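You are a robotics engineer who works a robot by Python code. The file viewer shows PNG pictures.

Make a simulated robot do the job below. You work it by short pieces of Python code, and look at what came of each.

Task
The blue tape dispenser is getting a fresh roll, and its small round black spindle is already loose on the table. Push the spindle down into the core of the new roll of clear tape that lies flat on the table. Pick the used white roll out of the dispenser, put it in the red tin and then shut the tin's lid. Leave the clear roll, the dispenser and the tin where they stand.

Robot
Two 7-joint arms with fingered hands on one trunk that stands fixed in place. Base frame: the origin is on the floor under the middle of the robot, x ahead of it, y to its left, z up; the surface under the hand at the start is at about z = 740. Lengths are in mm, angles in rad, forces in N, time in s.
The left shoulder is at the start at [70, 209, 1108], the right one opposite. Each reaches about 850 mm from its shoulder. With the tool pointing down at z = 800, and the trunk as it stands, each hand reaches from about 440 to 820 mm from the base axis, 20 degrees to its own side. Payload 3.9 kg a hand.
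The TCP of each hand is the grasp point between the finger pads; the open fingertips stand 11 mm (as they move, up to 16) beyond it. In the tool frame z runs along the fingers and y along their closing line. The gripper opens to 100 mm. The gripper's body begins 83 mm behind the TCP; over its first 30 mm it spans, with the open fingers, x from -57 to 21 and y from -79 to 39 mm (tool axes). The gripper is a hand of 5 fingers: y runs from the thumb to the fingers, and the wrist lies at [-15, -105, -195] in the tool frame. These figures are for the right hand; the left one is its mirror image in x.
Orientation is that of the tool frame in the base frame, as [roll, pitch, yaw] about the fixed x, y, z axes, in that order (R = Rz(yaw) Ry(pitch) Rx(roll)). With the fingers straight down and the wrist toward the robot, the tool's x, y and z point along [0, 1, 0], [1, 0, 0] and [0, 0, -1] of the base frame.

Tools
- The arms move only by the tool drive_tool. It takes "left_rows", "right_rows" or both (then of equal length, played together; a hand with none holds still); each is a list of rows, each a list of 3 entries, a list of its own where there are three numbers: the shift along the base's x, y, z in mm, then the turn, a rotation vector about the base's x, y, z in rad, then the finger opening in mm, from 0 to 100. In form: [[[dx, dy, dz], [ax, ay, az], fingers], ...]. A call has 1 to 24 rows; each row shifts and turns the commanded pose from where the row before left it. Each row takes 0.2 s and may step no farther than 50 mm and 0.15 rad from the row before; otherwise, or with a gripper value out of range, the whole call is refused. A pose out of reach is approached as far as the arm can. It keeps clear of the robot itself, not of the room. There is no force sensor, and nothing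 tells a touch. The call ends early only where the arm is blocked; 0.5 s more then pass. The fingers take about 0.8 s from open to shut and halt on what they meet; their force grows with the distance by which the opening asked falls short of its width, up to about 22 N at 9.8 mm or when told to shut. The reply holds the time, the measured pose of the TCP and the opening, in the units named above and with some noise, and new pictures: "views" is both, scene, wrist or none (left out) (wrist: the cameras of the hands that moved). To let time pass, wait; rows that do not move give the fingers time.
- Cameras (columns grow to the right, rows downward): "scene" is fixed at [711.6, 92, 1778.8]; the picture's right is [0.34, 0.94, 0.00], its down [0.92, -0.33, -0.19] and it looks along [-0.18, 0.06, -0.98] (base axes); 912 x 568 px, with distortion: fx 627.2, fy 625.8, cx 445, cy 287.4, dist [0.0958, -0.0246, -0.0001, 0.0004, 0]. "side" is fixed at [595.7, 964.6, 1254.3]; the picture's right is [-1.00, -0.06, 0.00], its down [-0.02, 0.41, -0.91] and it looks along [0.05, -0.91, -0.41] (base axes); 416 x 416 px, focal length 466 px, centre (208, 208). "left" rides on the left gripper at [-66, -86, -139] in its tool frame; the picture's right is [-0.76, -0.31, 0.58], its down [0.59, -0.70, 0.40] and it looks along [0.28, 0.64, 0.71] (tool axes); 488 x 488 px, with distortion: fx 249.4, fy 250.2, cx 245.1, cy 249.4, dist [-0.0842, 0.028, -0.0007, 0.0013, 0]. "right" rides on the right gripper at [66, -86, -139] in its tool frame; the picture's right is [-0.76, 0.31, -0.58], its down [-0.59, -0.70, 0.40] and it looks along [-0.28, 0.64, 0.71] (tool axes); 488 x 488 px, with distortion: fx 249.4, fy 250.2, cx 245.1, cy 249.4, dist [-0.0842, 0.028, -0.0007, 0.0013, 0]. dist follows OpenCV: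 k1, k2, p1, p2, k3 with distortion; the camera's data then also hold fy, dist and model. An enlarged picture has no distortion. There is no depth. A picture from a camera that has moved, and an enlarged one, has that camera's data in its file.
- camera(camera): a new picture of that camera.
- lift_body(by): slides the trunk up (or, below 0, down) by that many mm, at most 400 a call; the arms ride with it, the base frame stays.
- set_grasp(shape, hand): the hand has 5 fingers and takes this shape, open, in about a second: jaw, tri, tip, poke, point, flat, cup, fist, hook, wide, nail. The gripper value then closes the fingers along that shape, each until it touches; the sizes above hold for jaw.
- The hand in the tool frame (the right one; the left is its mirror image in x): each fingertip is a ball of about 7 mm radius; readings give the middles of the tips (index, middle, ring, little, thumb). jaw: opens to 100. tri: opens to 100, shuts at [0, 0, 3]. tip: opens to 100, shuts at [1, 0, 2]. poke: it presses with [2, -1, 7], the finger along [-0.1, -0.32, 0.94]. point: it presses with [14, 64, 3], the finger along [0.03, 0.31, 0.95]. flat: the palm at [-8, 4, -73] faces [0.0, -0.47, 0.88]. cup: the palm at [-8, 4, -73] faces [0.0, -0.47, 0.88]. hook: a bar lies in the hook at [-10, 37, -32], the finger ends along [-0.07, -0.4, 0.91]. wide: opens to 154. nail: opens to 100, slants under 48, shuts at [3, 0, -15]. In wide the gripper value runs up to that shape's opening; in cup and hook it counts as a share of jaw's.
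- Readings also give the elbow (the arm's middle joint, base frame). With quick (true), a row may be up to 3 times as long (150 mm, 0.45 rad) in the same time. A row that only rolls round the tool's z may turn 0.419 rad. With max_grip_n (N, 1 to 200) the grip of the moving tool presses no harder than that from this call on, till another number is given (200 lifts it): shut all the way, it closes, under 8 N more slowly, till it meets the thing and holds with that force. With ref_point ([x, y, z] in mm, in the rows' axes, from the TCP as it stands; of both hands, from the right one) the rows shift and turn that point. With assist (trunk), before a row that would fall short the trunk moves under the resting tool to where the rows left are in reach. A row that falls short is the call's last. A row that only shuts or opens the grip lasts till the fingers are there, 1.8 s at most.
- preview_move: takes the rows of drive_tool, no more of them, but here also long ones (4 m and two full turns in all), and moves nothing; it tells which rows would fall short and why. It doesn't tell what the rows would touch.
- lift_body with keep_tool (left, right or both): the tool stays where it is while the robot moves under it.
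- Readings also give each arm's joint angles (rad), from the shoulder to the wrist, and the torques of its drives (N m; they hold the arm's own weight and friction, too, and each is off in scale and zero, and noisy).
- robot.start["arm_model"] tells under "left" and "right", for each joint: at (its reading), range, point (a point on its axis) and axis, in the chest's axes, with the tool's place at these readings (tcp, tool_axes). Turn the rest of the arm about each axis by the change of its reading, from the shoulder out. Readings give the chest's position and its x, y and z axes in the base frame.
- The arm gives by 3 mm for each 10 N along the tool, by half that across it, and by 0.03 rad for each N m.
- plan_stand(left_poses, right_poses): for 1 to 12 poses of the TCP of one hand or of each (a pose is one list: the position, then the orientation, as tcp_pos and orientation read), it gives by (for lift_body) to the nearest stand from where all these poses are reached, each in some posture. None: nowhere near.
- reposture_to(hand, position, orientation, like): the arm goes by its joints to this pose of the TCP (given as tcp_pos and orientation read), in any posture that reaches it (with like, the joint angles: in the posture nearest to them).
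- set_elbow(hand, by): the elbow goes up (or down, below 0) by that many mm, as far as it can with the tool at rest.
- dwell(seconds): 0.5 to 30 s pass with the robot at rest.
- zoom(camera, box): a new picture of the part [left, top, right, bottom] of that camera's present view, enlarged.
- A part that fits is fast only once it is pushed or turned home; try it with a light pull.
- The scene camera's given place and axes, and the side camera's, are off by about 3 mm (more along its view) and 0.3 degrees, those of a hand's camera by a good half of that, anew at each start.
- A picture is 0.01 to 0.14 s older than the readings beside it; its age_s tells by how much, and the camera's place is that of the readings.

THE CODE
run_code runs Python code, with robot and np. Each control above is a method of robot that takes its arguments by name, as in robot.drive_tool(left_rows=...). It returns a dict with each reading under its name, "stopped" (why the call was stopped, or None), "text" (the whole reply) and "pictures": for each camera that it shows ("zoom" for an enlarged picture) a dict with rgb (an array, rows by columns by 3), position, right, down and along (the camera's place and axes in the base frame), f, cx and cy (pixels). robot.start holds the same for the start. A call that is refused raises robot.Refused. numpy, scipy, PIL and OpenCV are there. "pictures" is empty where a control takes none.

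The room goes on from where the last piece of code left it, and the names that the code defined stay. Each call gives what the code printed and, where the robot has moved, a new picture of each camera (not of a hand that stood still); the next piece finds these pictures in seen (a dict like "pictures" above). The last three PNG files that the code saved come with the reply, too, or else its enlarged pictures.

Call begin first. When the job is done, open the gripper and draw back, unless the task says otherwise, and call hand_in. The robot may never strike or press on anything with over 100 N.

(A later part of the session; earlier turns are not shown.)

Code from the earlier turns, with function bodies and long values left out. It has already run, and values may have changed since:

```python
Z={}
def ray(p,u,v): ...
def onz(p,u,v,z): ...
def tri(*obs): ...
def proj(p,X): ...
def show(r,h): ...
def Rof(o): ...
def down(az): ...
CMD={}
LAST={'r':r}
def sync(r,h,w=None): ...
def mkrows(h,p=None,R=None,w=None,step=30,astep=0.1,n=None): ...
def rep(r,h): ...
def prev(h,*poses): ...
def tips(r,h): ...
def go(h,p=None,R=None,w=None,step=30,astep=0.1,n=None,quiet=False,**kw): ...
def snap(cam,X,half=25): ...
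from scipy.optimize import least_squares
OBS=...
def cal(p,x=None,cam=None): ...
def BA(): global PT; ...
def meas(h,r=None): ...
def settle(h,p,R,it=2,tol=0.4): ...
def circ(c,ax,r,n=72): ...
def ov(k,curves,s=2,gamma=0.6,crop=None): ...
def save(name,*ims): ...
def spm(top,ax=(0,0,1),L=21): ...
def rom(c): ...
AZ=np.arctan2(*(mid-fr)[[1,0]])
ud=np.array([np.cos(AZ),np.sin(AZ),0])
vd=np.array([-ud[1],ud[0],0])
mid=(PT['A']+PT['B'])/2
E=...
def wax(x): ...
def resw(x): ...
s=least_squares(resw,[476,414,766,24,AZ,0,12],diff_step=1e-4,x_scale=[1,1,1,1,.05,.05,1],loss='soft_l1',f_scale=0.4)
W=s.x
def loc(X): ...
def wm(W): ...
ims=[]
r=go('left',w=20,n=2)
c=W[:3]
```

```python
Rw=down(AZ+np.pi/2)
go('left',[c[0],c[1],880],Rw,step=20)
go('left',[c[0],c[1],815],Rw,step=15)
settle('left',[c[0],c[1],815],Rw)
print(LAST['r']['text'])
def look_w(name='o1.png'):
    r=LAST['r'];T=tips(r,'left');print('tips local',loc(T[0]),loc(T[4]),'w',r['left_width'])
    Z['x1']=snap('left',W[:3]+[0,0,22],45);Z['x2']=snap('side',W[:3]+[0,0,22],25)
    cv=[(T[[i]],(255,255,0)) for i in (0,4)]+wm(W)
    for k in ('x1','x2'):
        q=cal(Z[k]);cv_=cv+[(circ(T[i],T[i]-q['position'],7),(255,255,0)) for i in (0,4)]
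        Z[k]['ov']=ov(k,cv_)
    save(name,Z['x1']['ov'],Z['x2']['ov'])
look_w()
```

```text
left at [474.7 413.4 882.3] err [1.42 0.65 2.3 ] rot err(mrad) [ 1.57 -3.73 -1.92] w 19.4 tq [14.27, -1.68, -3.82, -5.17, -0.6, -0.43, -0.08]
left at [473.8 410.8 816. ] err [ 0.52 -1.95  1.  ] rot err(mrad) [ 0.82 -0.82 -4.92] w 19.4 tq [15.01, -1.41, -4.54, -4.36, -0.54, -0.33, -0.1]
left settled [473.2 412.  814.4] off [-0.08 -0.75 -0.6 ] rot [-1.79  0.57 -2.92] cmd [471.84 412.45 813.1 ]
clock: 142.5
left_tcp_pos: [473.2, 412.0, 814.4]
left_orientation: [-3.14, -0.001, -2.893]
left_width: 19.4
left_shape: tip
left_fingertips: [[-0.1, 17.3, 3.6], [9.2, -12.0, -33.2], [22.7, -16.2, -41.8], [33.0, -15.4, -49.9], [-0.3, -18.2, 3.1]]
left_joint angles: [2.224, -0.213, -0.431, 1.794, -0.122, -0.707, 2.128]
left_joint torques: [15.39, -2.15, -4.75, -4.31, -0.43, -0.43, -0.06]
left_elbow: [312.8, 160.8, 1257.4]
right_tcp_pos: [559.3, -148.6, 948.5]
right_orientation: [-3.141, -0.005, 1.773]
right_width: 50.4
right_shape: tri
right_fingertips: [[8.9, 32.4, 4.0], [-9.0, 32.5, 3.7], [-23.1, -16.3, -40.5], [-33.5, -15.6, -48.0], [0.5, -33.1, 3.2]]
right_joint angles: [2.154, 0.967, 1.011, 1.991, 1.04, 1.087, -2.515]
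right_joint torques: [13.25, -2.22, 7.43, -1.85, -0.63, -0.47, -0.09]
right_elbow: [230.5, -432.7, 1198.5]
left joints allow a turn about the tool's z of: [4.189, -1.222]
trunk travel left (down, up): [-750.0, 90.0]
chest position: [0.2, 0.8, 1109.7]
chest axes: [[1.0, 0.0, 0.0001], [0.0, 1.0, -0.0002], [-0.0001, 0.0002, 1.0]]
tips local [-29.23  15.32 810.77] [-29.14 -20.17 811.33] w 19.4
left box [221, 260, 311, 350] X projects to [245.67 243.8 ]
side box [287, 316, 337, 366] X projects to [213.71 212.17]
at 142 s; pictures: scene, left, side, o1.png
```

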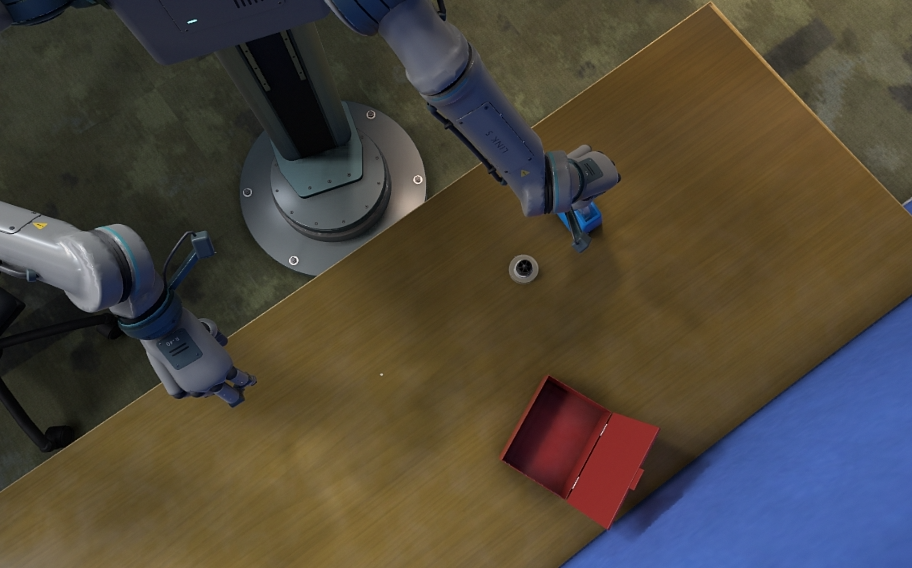

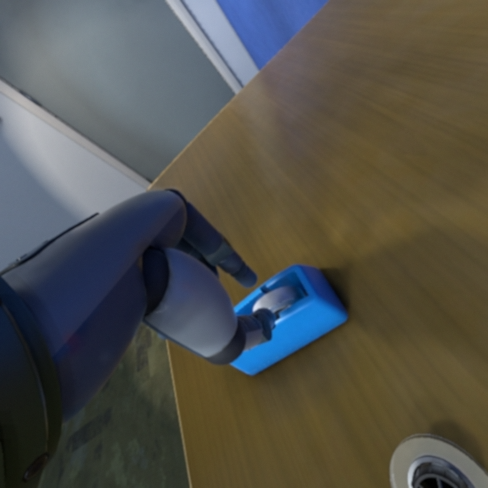

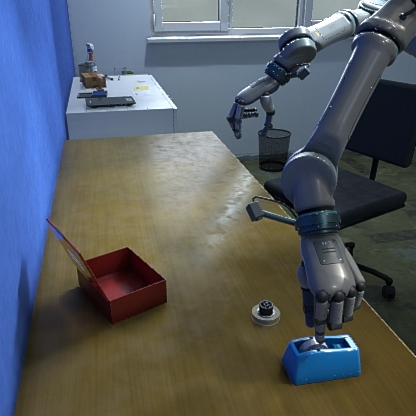

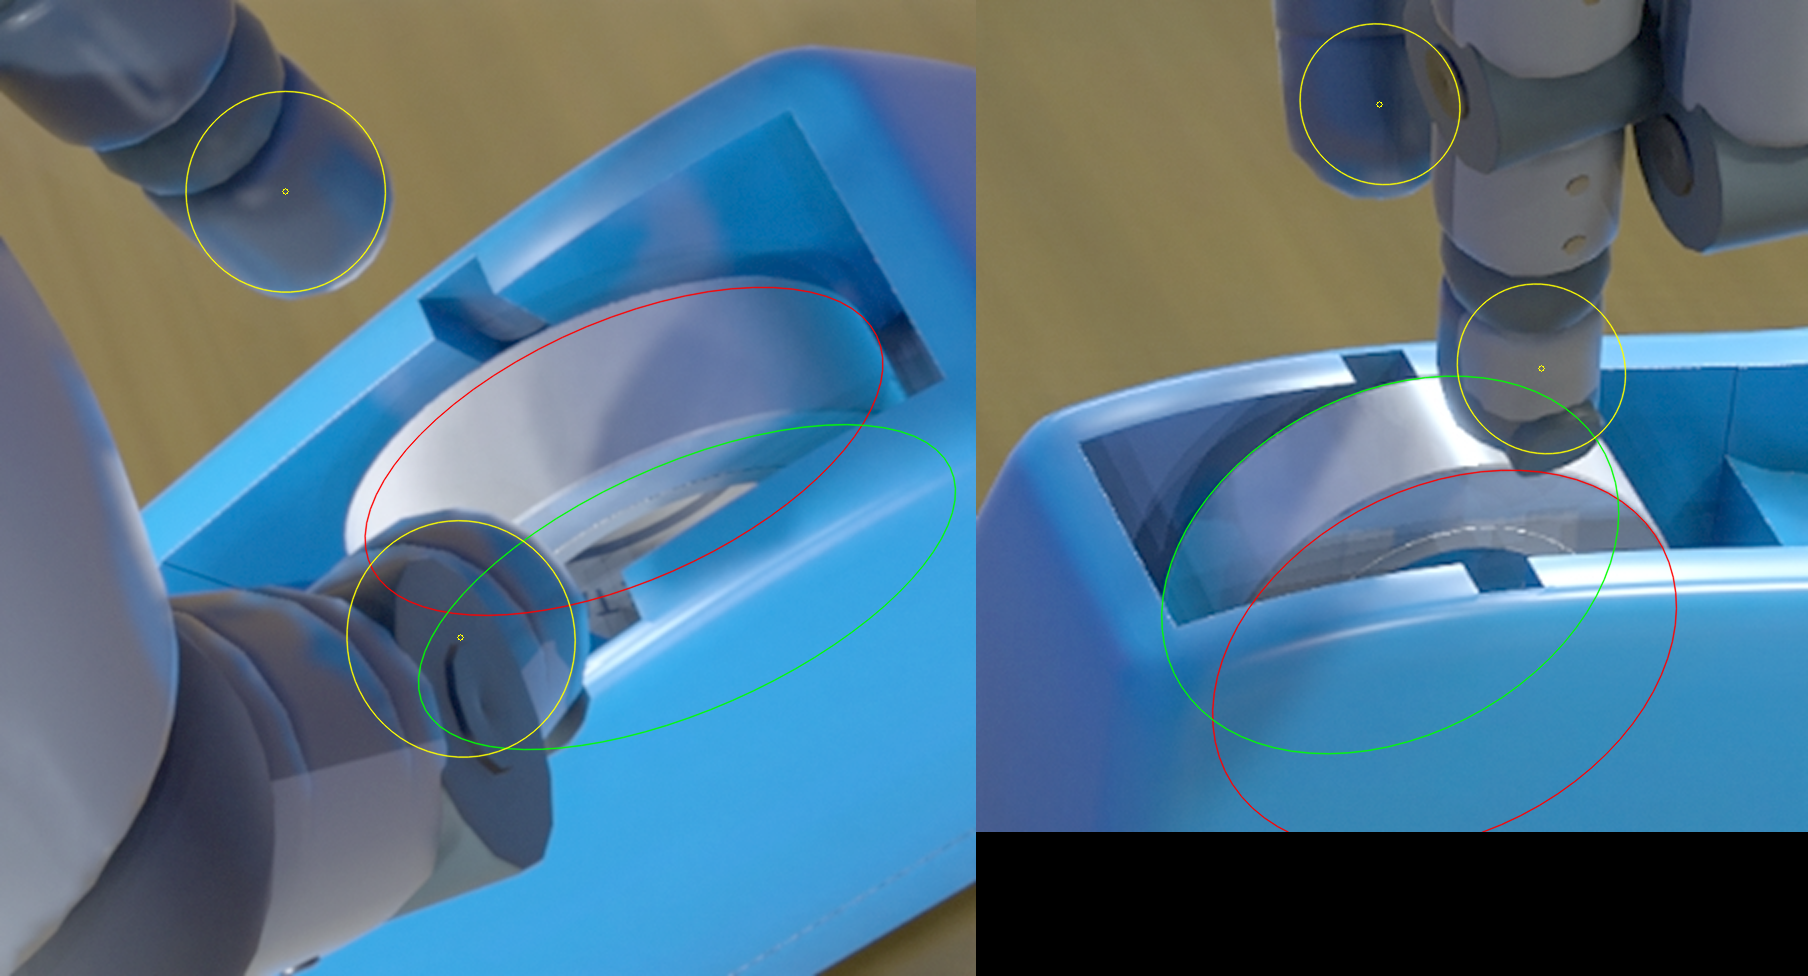

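```python
go('left',CMD['left']['p']-1.3*ud+1.6*vd+[0,0,-11],step=4)
for i in range(3):
    go('left',CMD['left']['p']+[0,0,-1.7],n=2)
look_w()
```

```text
left at [471.  413.4 802.9] err [ 0.82 -0.28  0.8 ] rot err(mrad) [ 2.03 -1.55 -3.75] w 19.4 tq [15.07, -2.35, -4.19, -3.43, -0.4, -0.26, -0.06]
left at [471.  412.9 802. ] err [ 0.82 -0.78  1.6 ] rot err(mrad) [ 2.03 -1.55 -3.75] w 19.4 tq [15.31, -1.98, -4.45, -3.97, -0.44, -0.44, -0.07]
left at [471.8 412.7 799.9] err [ 1.62 -0.98  1.2 ] rot err(mrad) [ 2.04 -1.55 -1.75] w 19.4 tq [15.44, -2.07, -4.61, -3.94, -0.49, -0.27, -0.08]
left at [471.2 412.7 798.6] err [ 1.02 -0.98  1.6 ] rot err(mrad) [ 2.03 -1.55 -3.75] w 19.4 tq [15.41, -1.54, -4.45, -3.89, -0.44, -0.42, -0.07]
tips local [-31.    16.5  794.97] [-30.9  -19.   795.53] w 19.4
left box [213, 255, 303, 345] X projects to [243.94 245.37]
side box [287, 316, 337, 366] X projects to [213.71 212.17]
at 145 s; pictures: scene, left, side, o1.png
```

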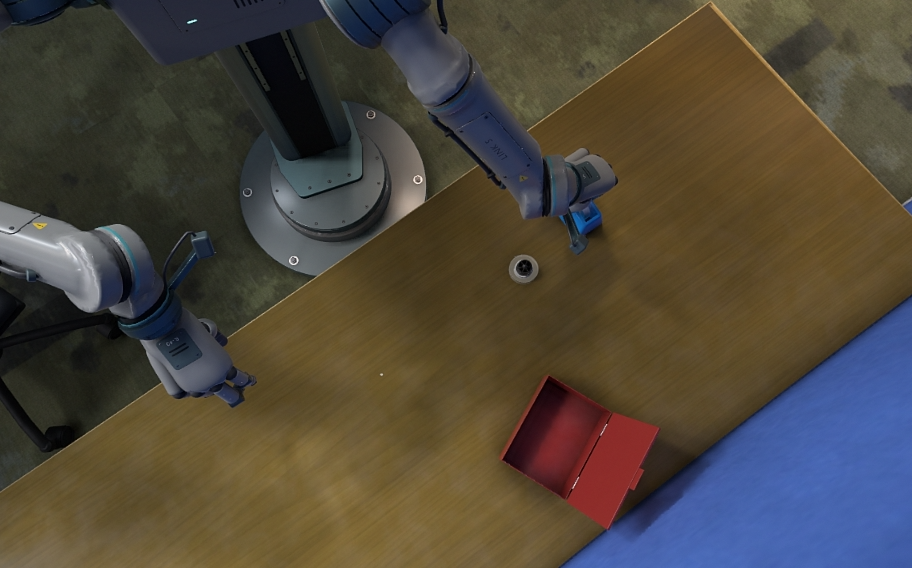

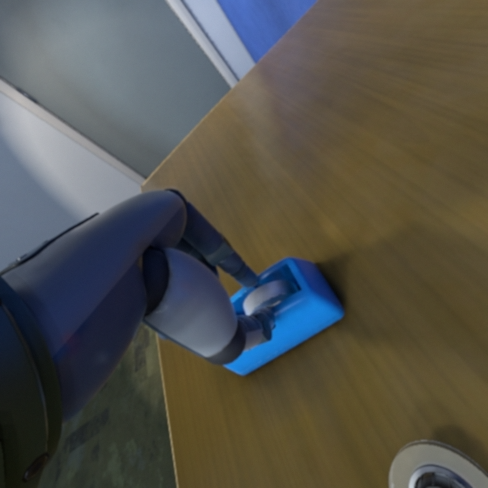

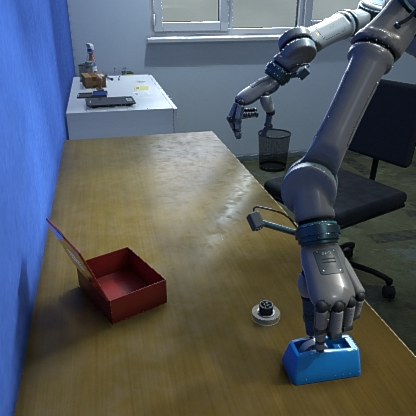

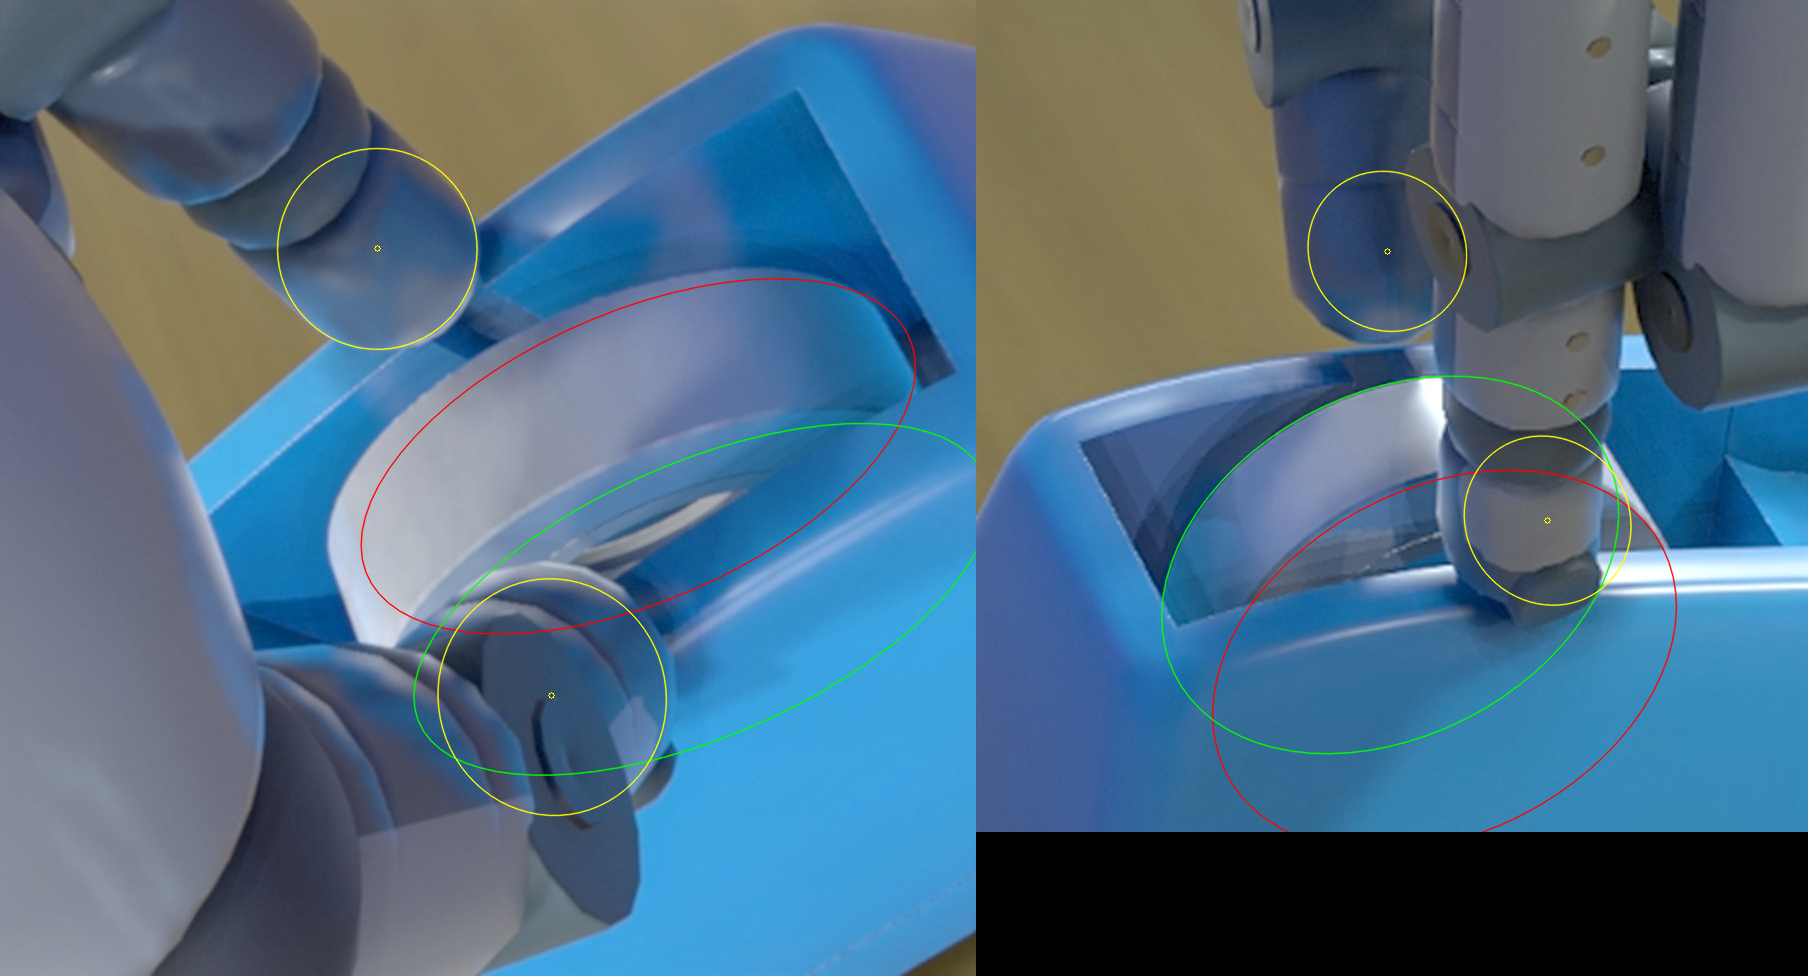

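```python
r=go('left',CMD['left']['p']+0.5*vd,w=15,n=3,max_grip_n=5);print(r['left_fingertips'])
for i in range(5):
    r=go('left',CMD['left']['p']+[0,0,-1.2],n=2);print(r['left_fingertips'][0],r['left_fingertips'][4])
    if meas('left')[0][2]-CMD['left']['p'][2]>2.9: break
look_w()
```

```text
left at [471.1 413.1 799.1] err [ 1.04 -1.06  2.1 ] rot err(mrad) [ 2.04 -1.55 -1.75] w 13.6 tq [15.5, -1.45, -4.73, -3.93, -0.52, -0.42, -0.14]
[[-1.0, 13.9, 3.1], [8.6, -11.2, -32.2], [23.8, -17.5, -40.7], [33.0, -15.4, -49.9], [-0.3, -15.4, 3.3]]
left at [471.3 413.1 798.9] err [ 1.24 -1.06  3.1 ] rot err(mrad) [ 2.53 -3.49 -3.75] w 13.8 tq [13.97, -1.19, -4.03, -3.42, -0.4, -0.2, -0.11]
[-1.4, 15.0, 4.2] [-0.3, -15.4, 3.3]
tips local [-29.5   14.56 794.68] [-30.69 -15.84 795.62] w 13.8
left box [213, 256, 303, 346] X projects to [245.03 242.87]
side box [287, 316, 337, 366] X projects to [213.71 212.17]
at 147 s; pictures: scene, left, side, o1.png
```

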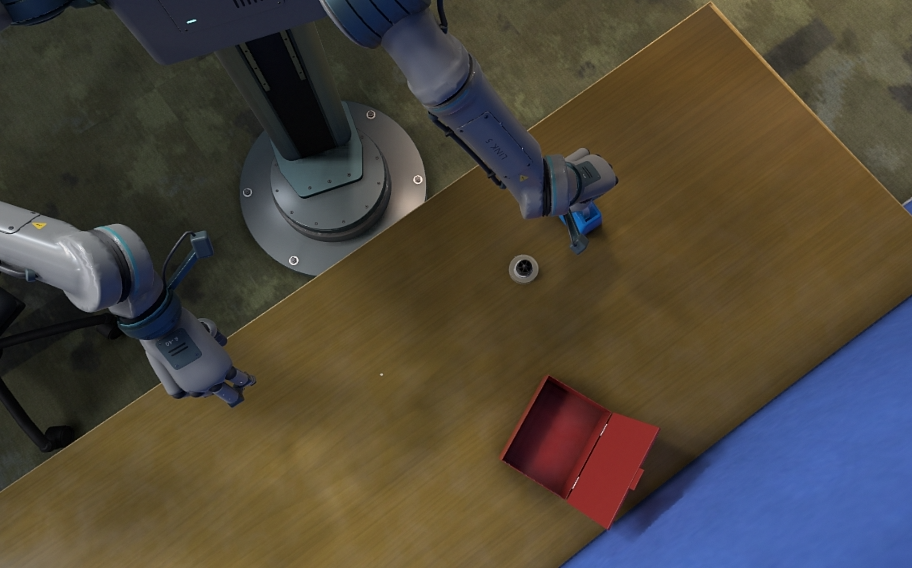

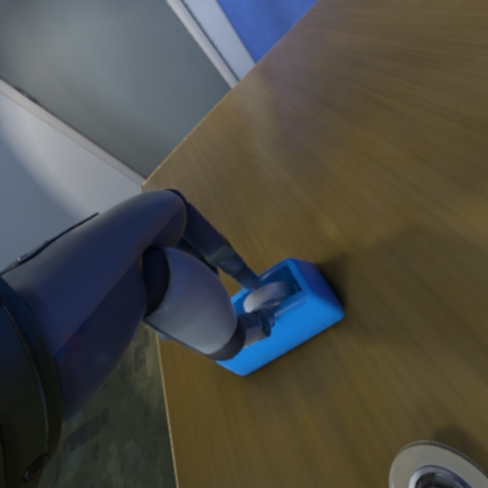

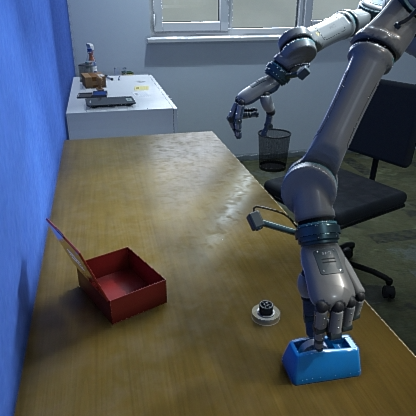

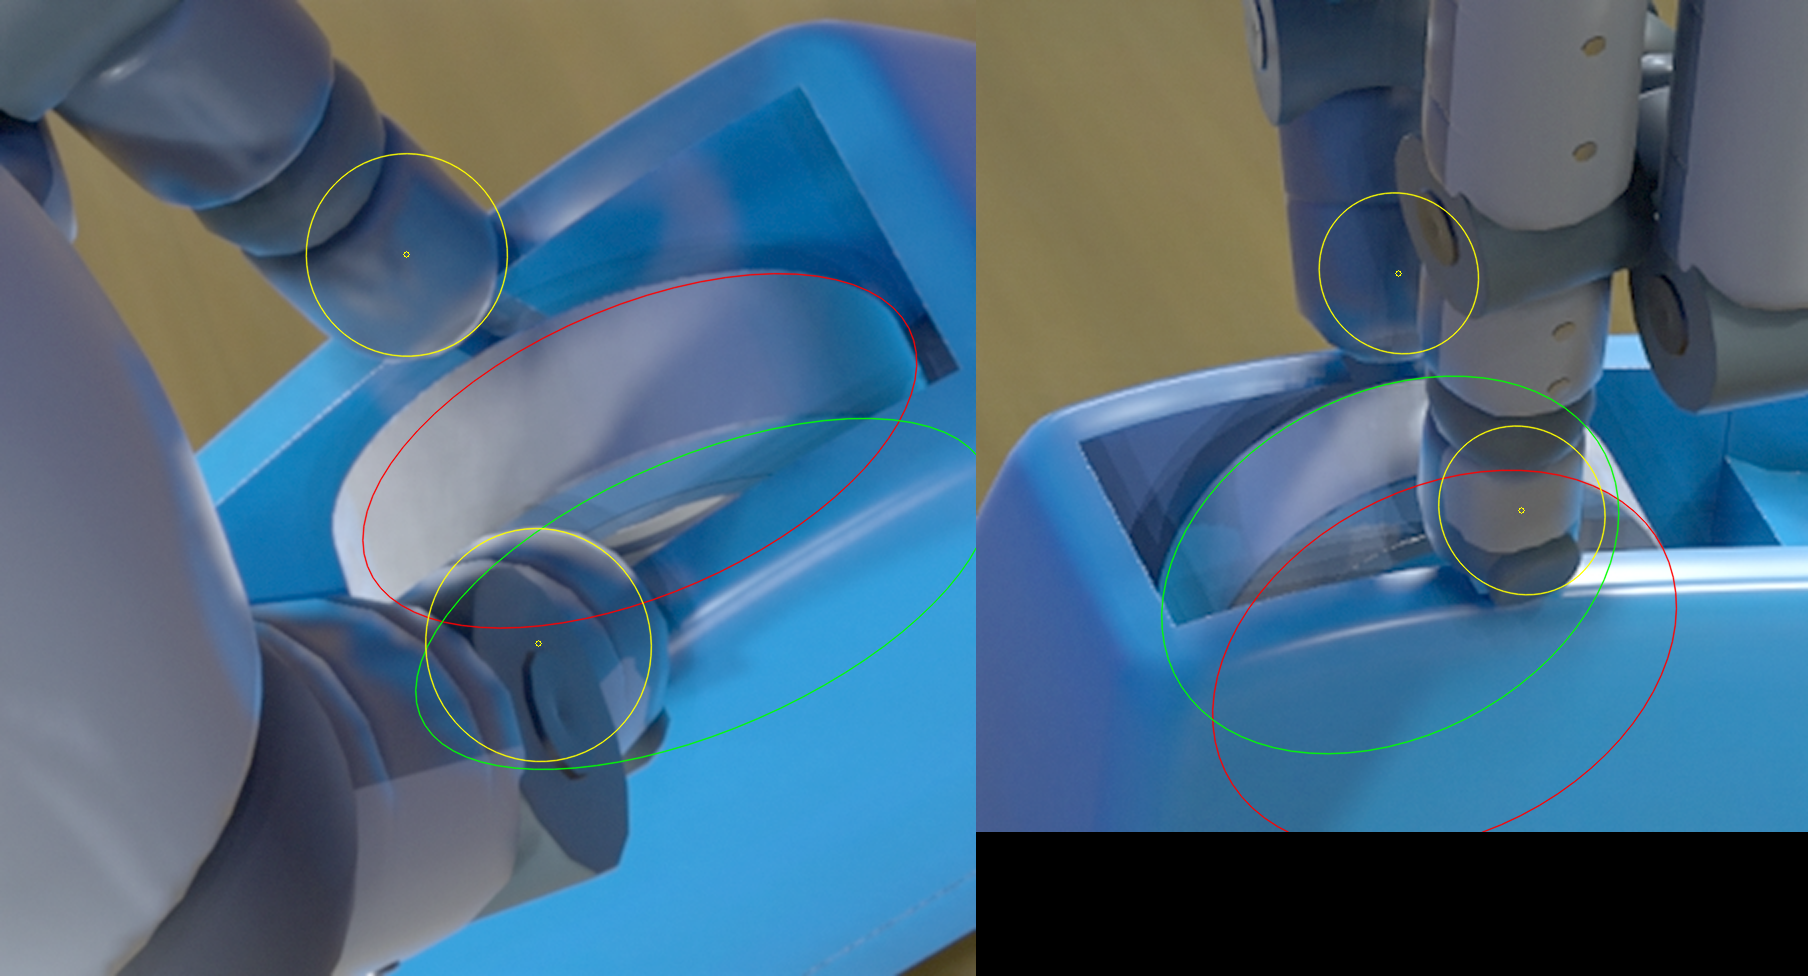

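```python
r=go('left',CMD['left']['p']+[0,0,-0.8],n=1)
r=go('left',w=0,max_grip_n=6);print(r['left_fingertips'])
r=go('left',w=0,n=3);print(r['left_fingertips'])
look_w('o1.png')
r=go('left',CMD['left']['p']+[0,0,10],step=1.5);print(r['left_fingertips'])
look_w('o2.png')
```

```text
left at [471.2 412.4 797.8] err [ 1.14 -1.76  2.8 ] rot err(mrad) [ 2.53 -3.49 -5.75] w 15.9 tq [12.82, -1.37, -3.5, -2.07, -0.21, -0.4, -0.14]
left at [471.8 412.5 797.7] err [ 1.74 -1.66  2.7 ] rot err(mrad) [ 0.34 -3.01 -3.75] w 17.5 tq [14.06, -0.78, -3.88, -2.83, -0.41, -0.38, -0.16]
[[-0.7, 13.2, 3.1], [8.6, -11.2, -32.2], [23.8, -17.5, -40.7], [33.0, -15.4, -49.9], [-1.2, -15.3, 1.8]]
left at [472.  410.3 797.5] err [ 1.94 -3.86  2.5 ] rot err(mrad) [ 0.59 -3.98 -5.75] w 5.3 tq [13.55, -0.46, -5.13, -2.29, -0.64, -0.6, -0.12]
[[-1.9, 9.3, 1.9], [8.6, -15.8, -43.6], [23.1, -19.5, -50.1], [31.2, -17.6, -60.5], [-1.0, -11.5, 1.6]]
tips local [-29.02   5.97 795.57] [-30.02 -14.83 795.94] w 5.3
left box [213, 252, 303, 342] X projects to [247.71 244.35]
side box [287, 316, 337, 366] X projects to [213.71 212.17]
left at [471.1 413.8 805.7] err [ 1.04 -0.36  0.7 ] rot err(mrad) [ 2.03 -1.55 -5.75] w 0.1 tq [15.27, -1.44, -4.5, -3.96, -0.51, -0.33, -0.1]
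[[-2.1, 4.3, 0.8], [8.3, -13.5, -39.5], [23.3, -19.3, -47.6], [31.9, -17.1, -58.2], [-0.8, -6.2, 2.0]]
tips local [-28.85   4.59 804.89] [-30.2   -5.91 803.71] w 0.1
left box [220, 259, 310, 349] X projects to [243.31 243.07]
side box [287, 316, 337, 366] X projects to [213.71 212.17]
at 151 s; pictures: scene, left, side, o1.png, o2.png
```

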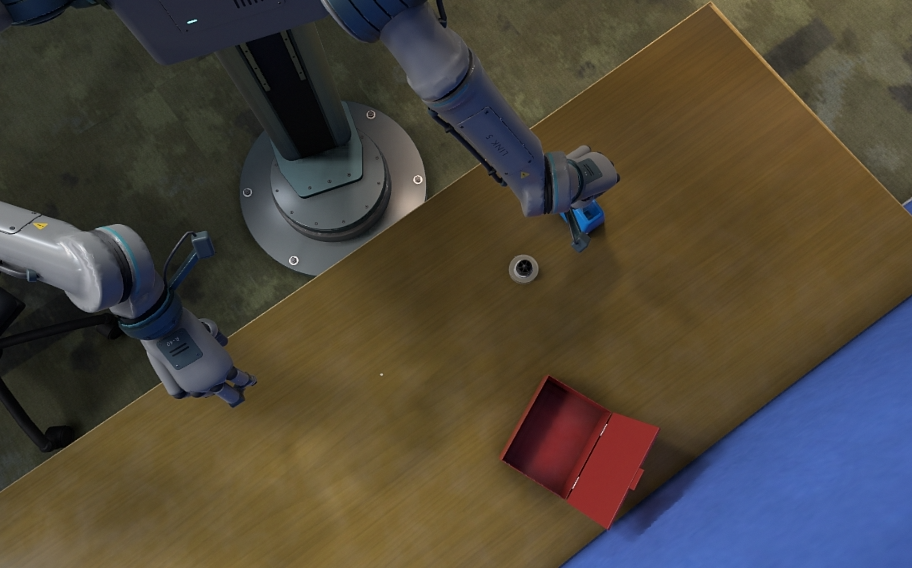

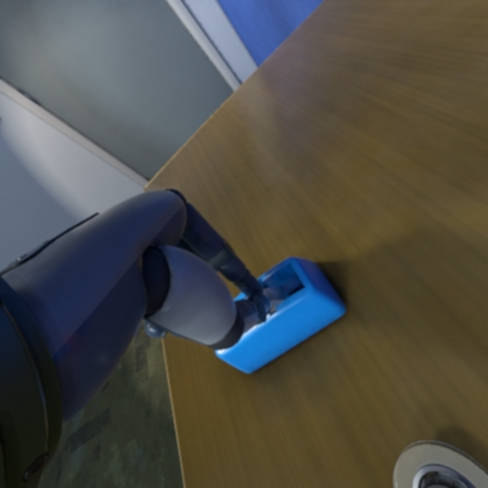

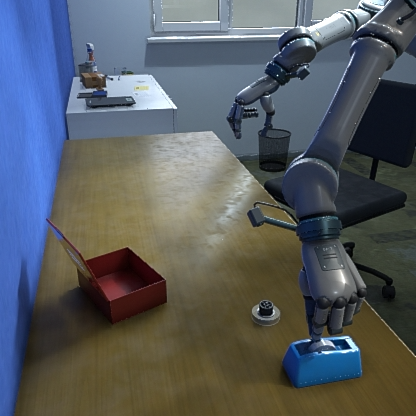

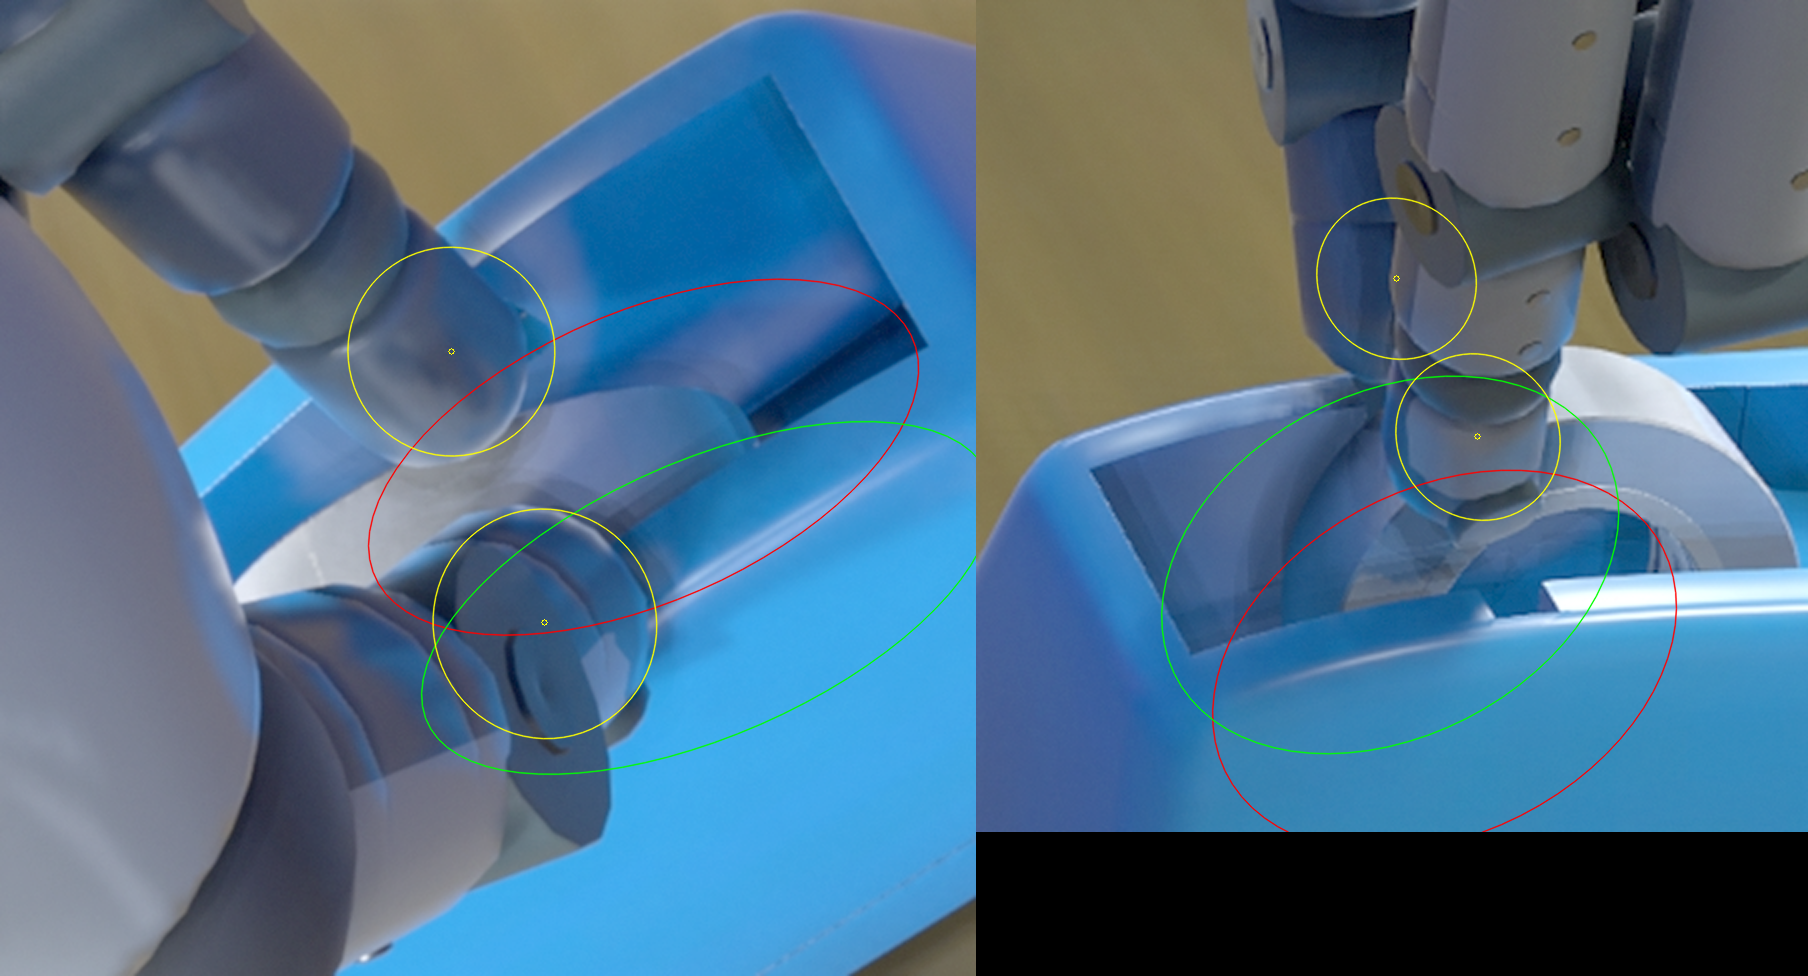

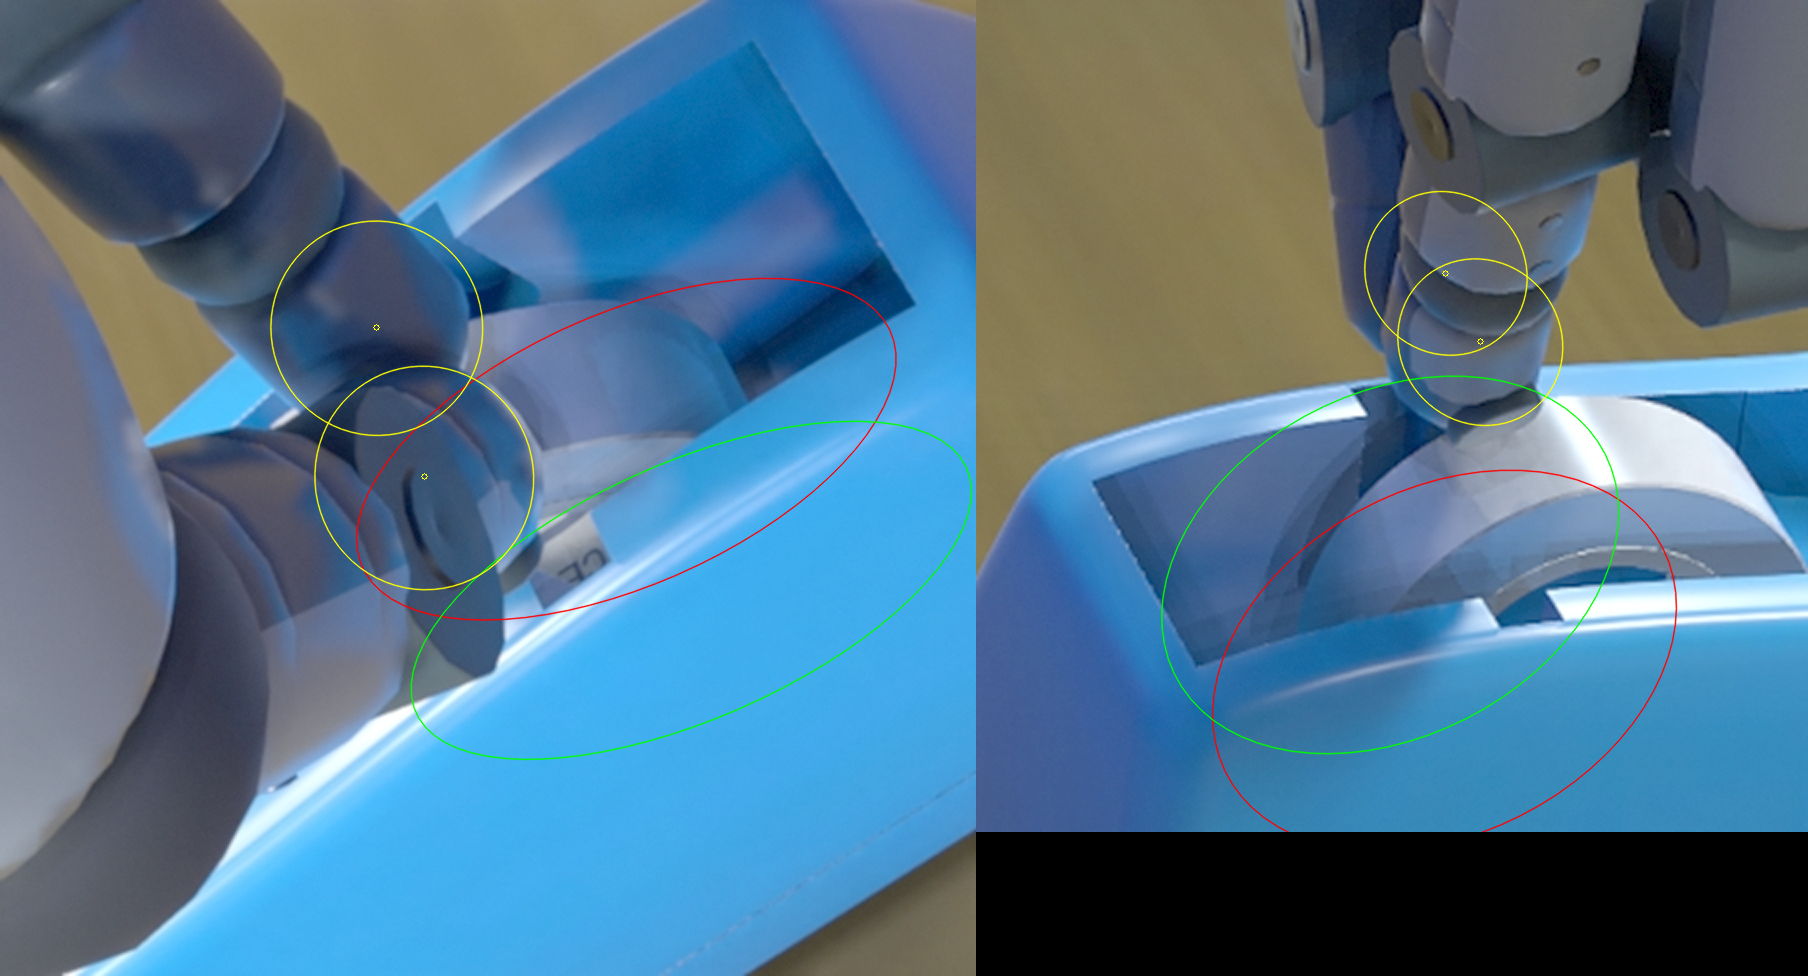

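```python
go('left',CMD['left']['p']+[0,0,40],step=10)
go('left',w=60,n=2)
go('left',[c[0],c[1],850],down(AZ+0.8),step=20)
Z['y0']=snap('left',W[:3]-ud*10,60)
go('left',np.array([c[0],c[1],850])+vd*66+ud*60,down(AZ),step=20)
Z['y1']=snap('left',W[:3]-ud*10,70)
go('left',[620,420,930],down(AZ),step=25)
Z['y2']=robot.zoom(camera='side',box=[272,318,372,398])['pictures']['zoom'];Z['y2']['cam']='side'
go('left',[480,560,950],down(AZ),step=25)
Z['y3']=robot.zoom(camera='scene',box=[530,160,620,250])['pictures']['zoom'];Z['y3']['cam']='scene'
save('o1.png',ov('y0',[]),ov('y1',[]));save('o2.png',ov('y2',[]),ov('y3',[],s=1))
```

```text
left at [470.1 412.5 845.8] err [ 0.04 -1.66  0.8 ] rot err(mrad) [ 2.03 -1.55 -5.75] w 0.1 tq [14.6, -2.02, -4.12, -4.74, -0.48, -0.41, -0.1]
left at [470.4 412.6 845.4] err [ 0.34 -1.56  0.4 ] rot err(mrad) [ 2.03 -1.55 -3.75] w 59.2 tq [15.17, -1.94, -4.26, -4.37, -0.54, -0.35, -0.09]
left at [473.8 411.2 849.6] err [ 0.52 -1.55 -0.4 ] rot err(mrad) [ 4.61  0.81 -4.31] w 59.9 tq [12.97, -2.72, -4.52, -3.9, -0.09, 0.04, -0.07]
left box [235, 272, 355, 392] X projects to [239.15 239.32]
left at [515.6 492.5 850.2] err [0.63 0.89 0.2 ] rot err(mrad) [ 1.86 -3.23 -4.31] w 59.9 tq [14.21, -7.3, -2.32, -5.78, 0.23, 0.22, -0.08]
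left box [350, 289, 488, 429] X projects to [248.44 244.26]
left at [621.  418.4 928.8] err [ 1.  -1.6 -1.2] rot err(mrad) [ 3.55 -1.77 -1.31] w 59.9 tq [17.37, -3.15, -4.54, -5.91, 0.27, -0.32, -0.14]
left at [481.5 559.  951. ] err [ 1.5 -1.   1. ] rot err(mrad) [ 1.14 -4.45 -1.31] w 59.9 tq [12.0, -9.32, -2.78, -7.17, 0.2, 0.14, -0.05]
at 162 s; pictures: scene, left, side, o1.png, o2.png
```

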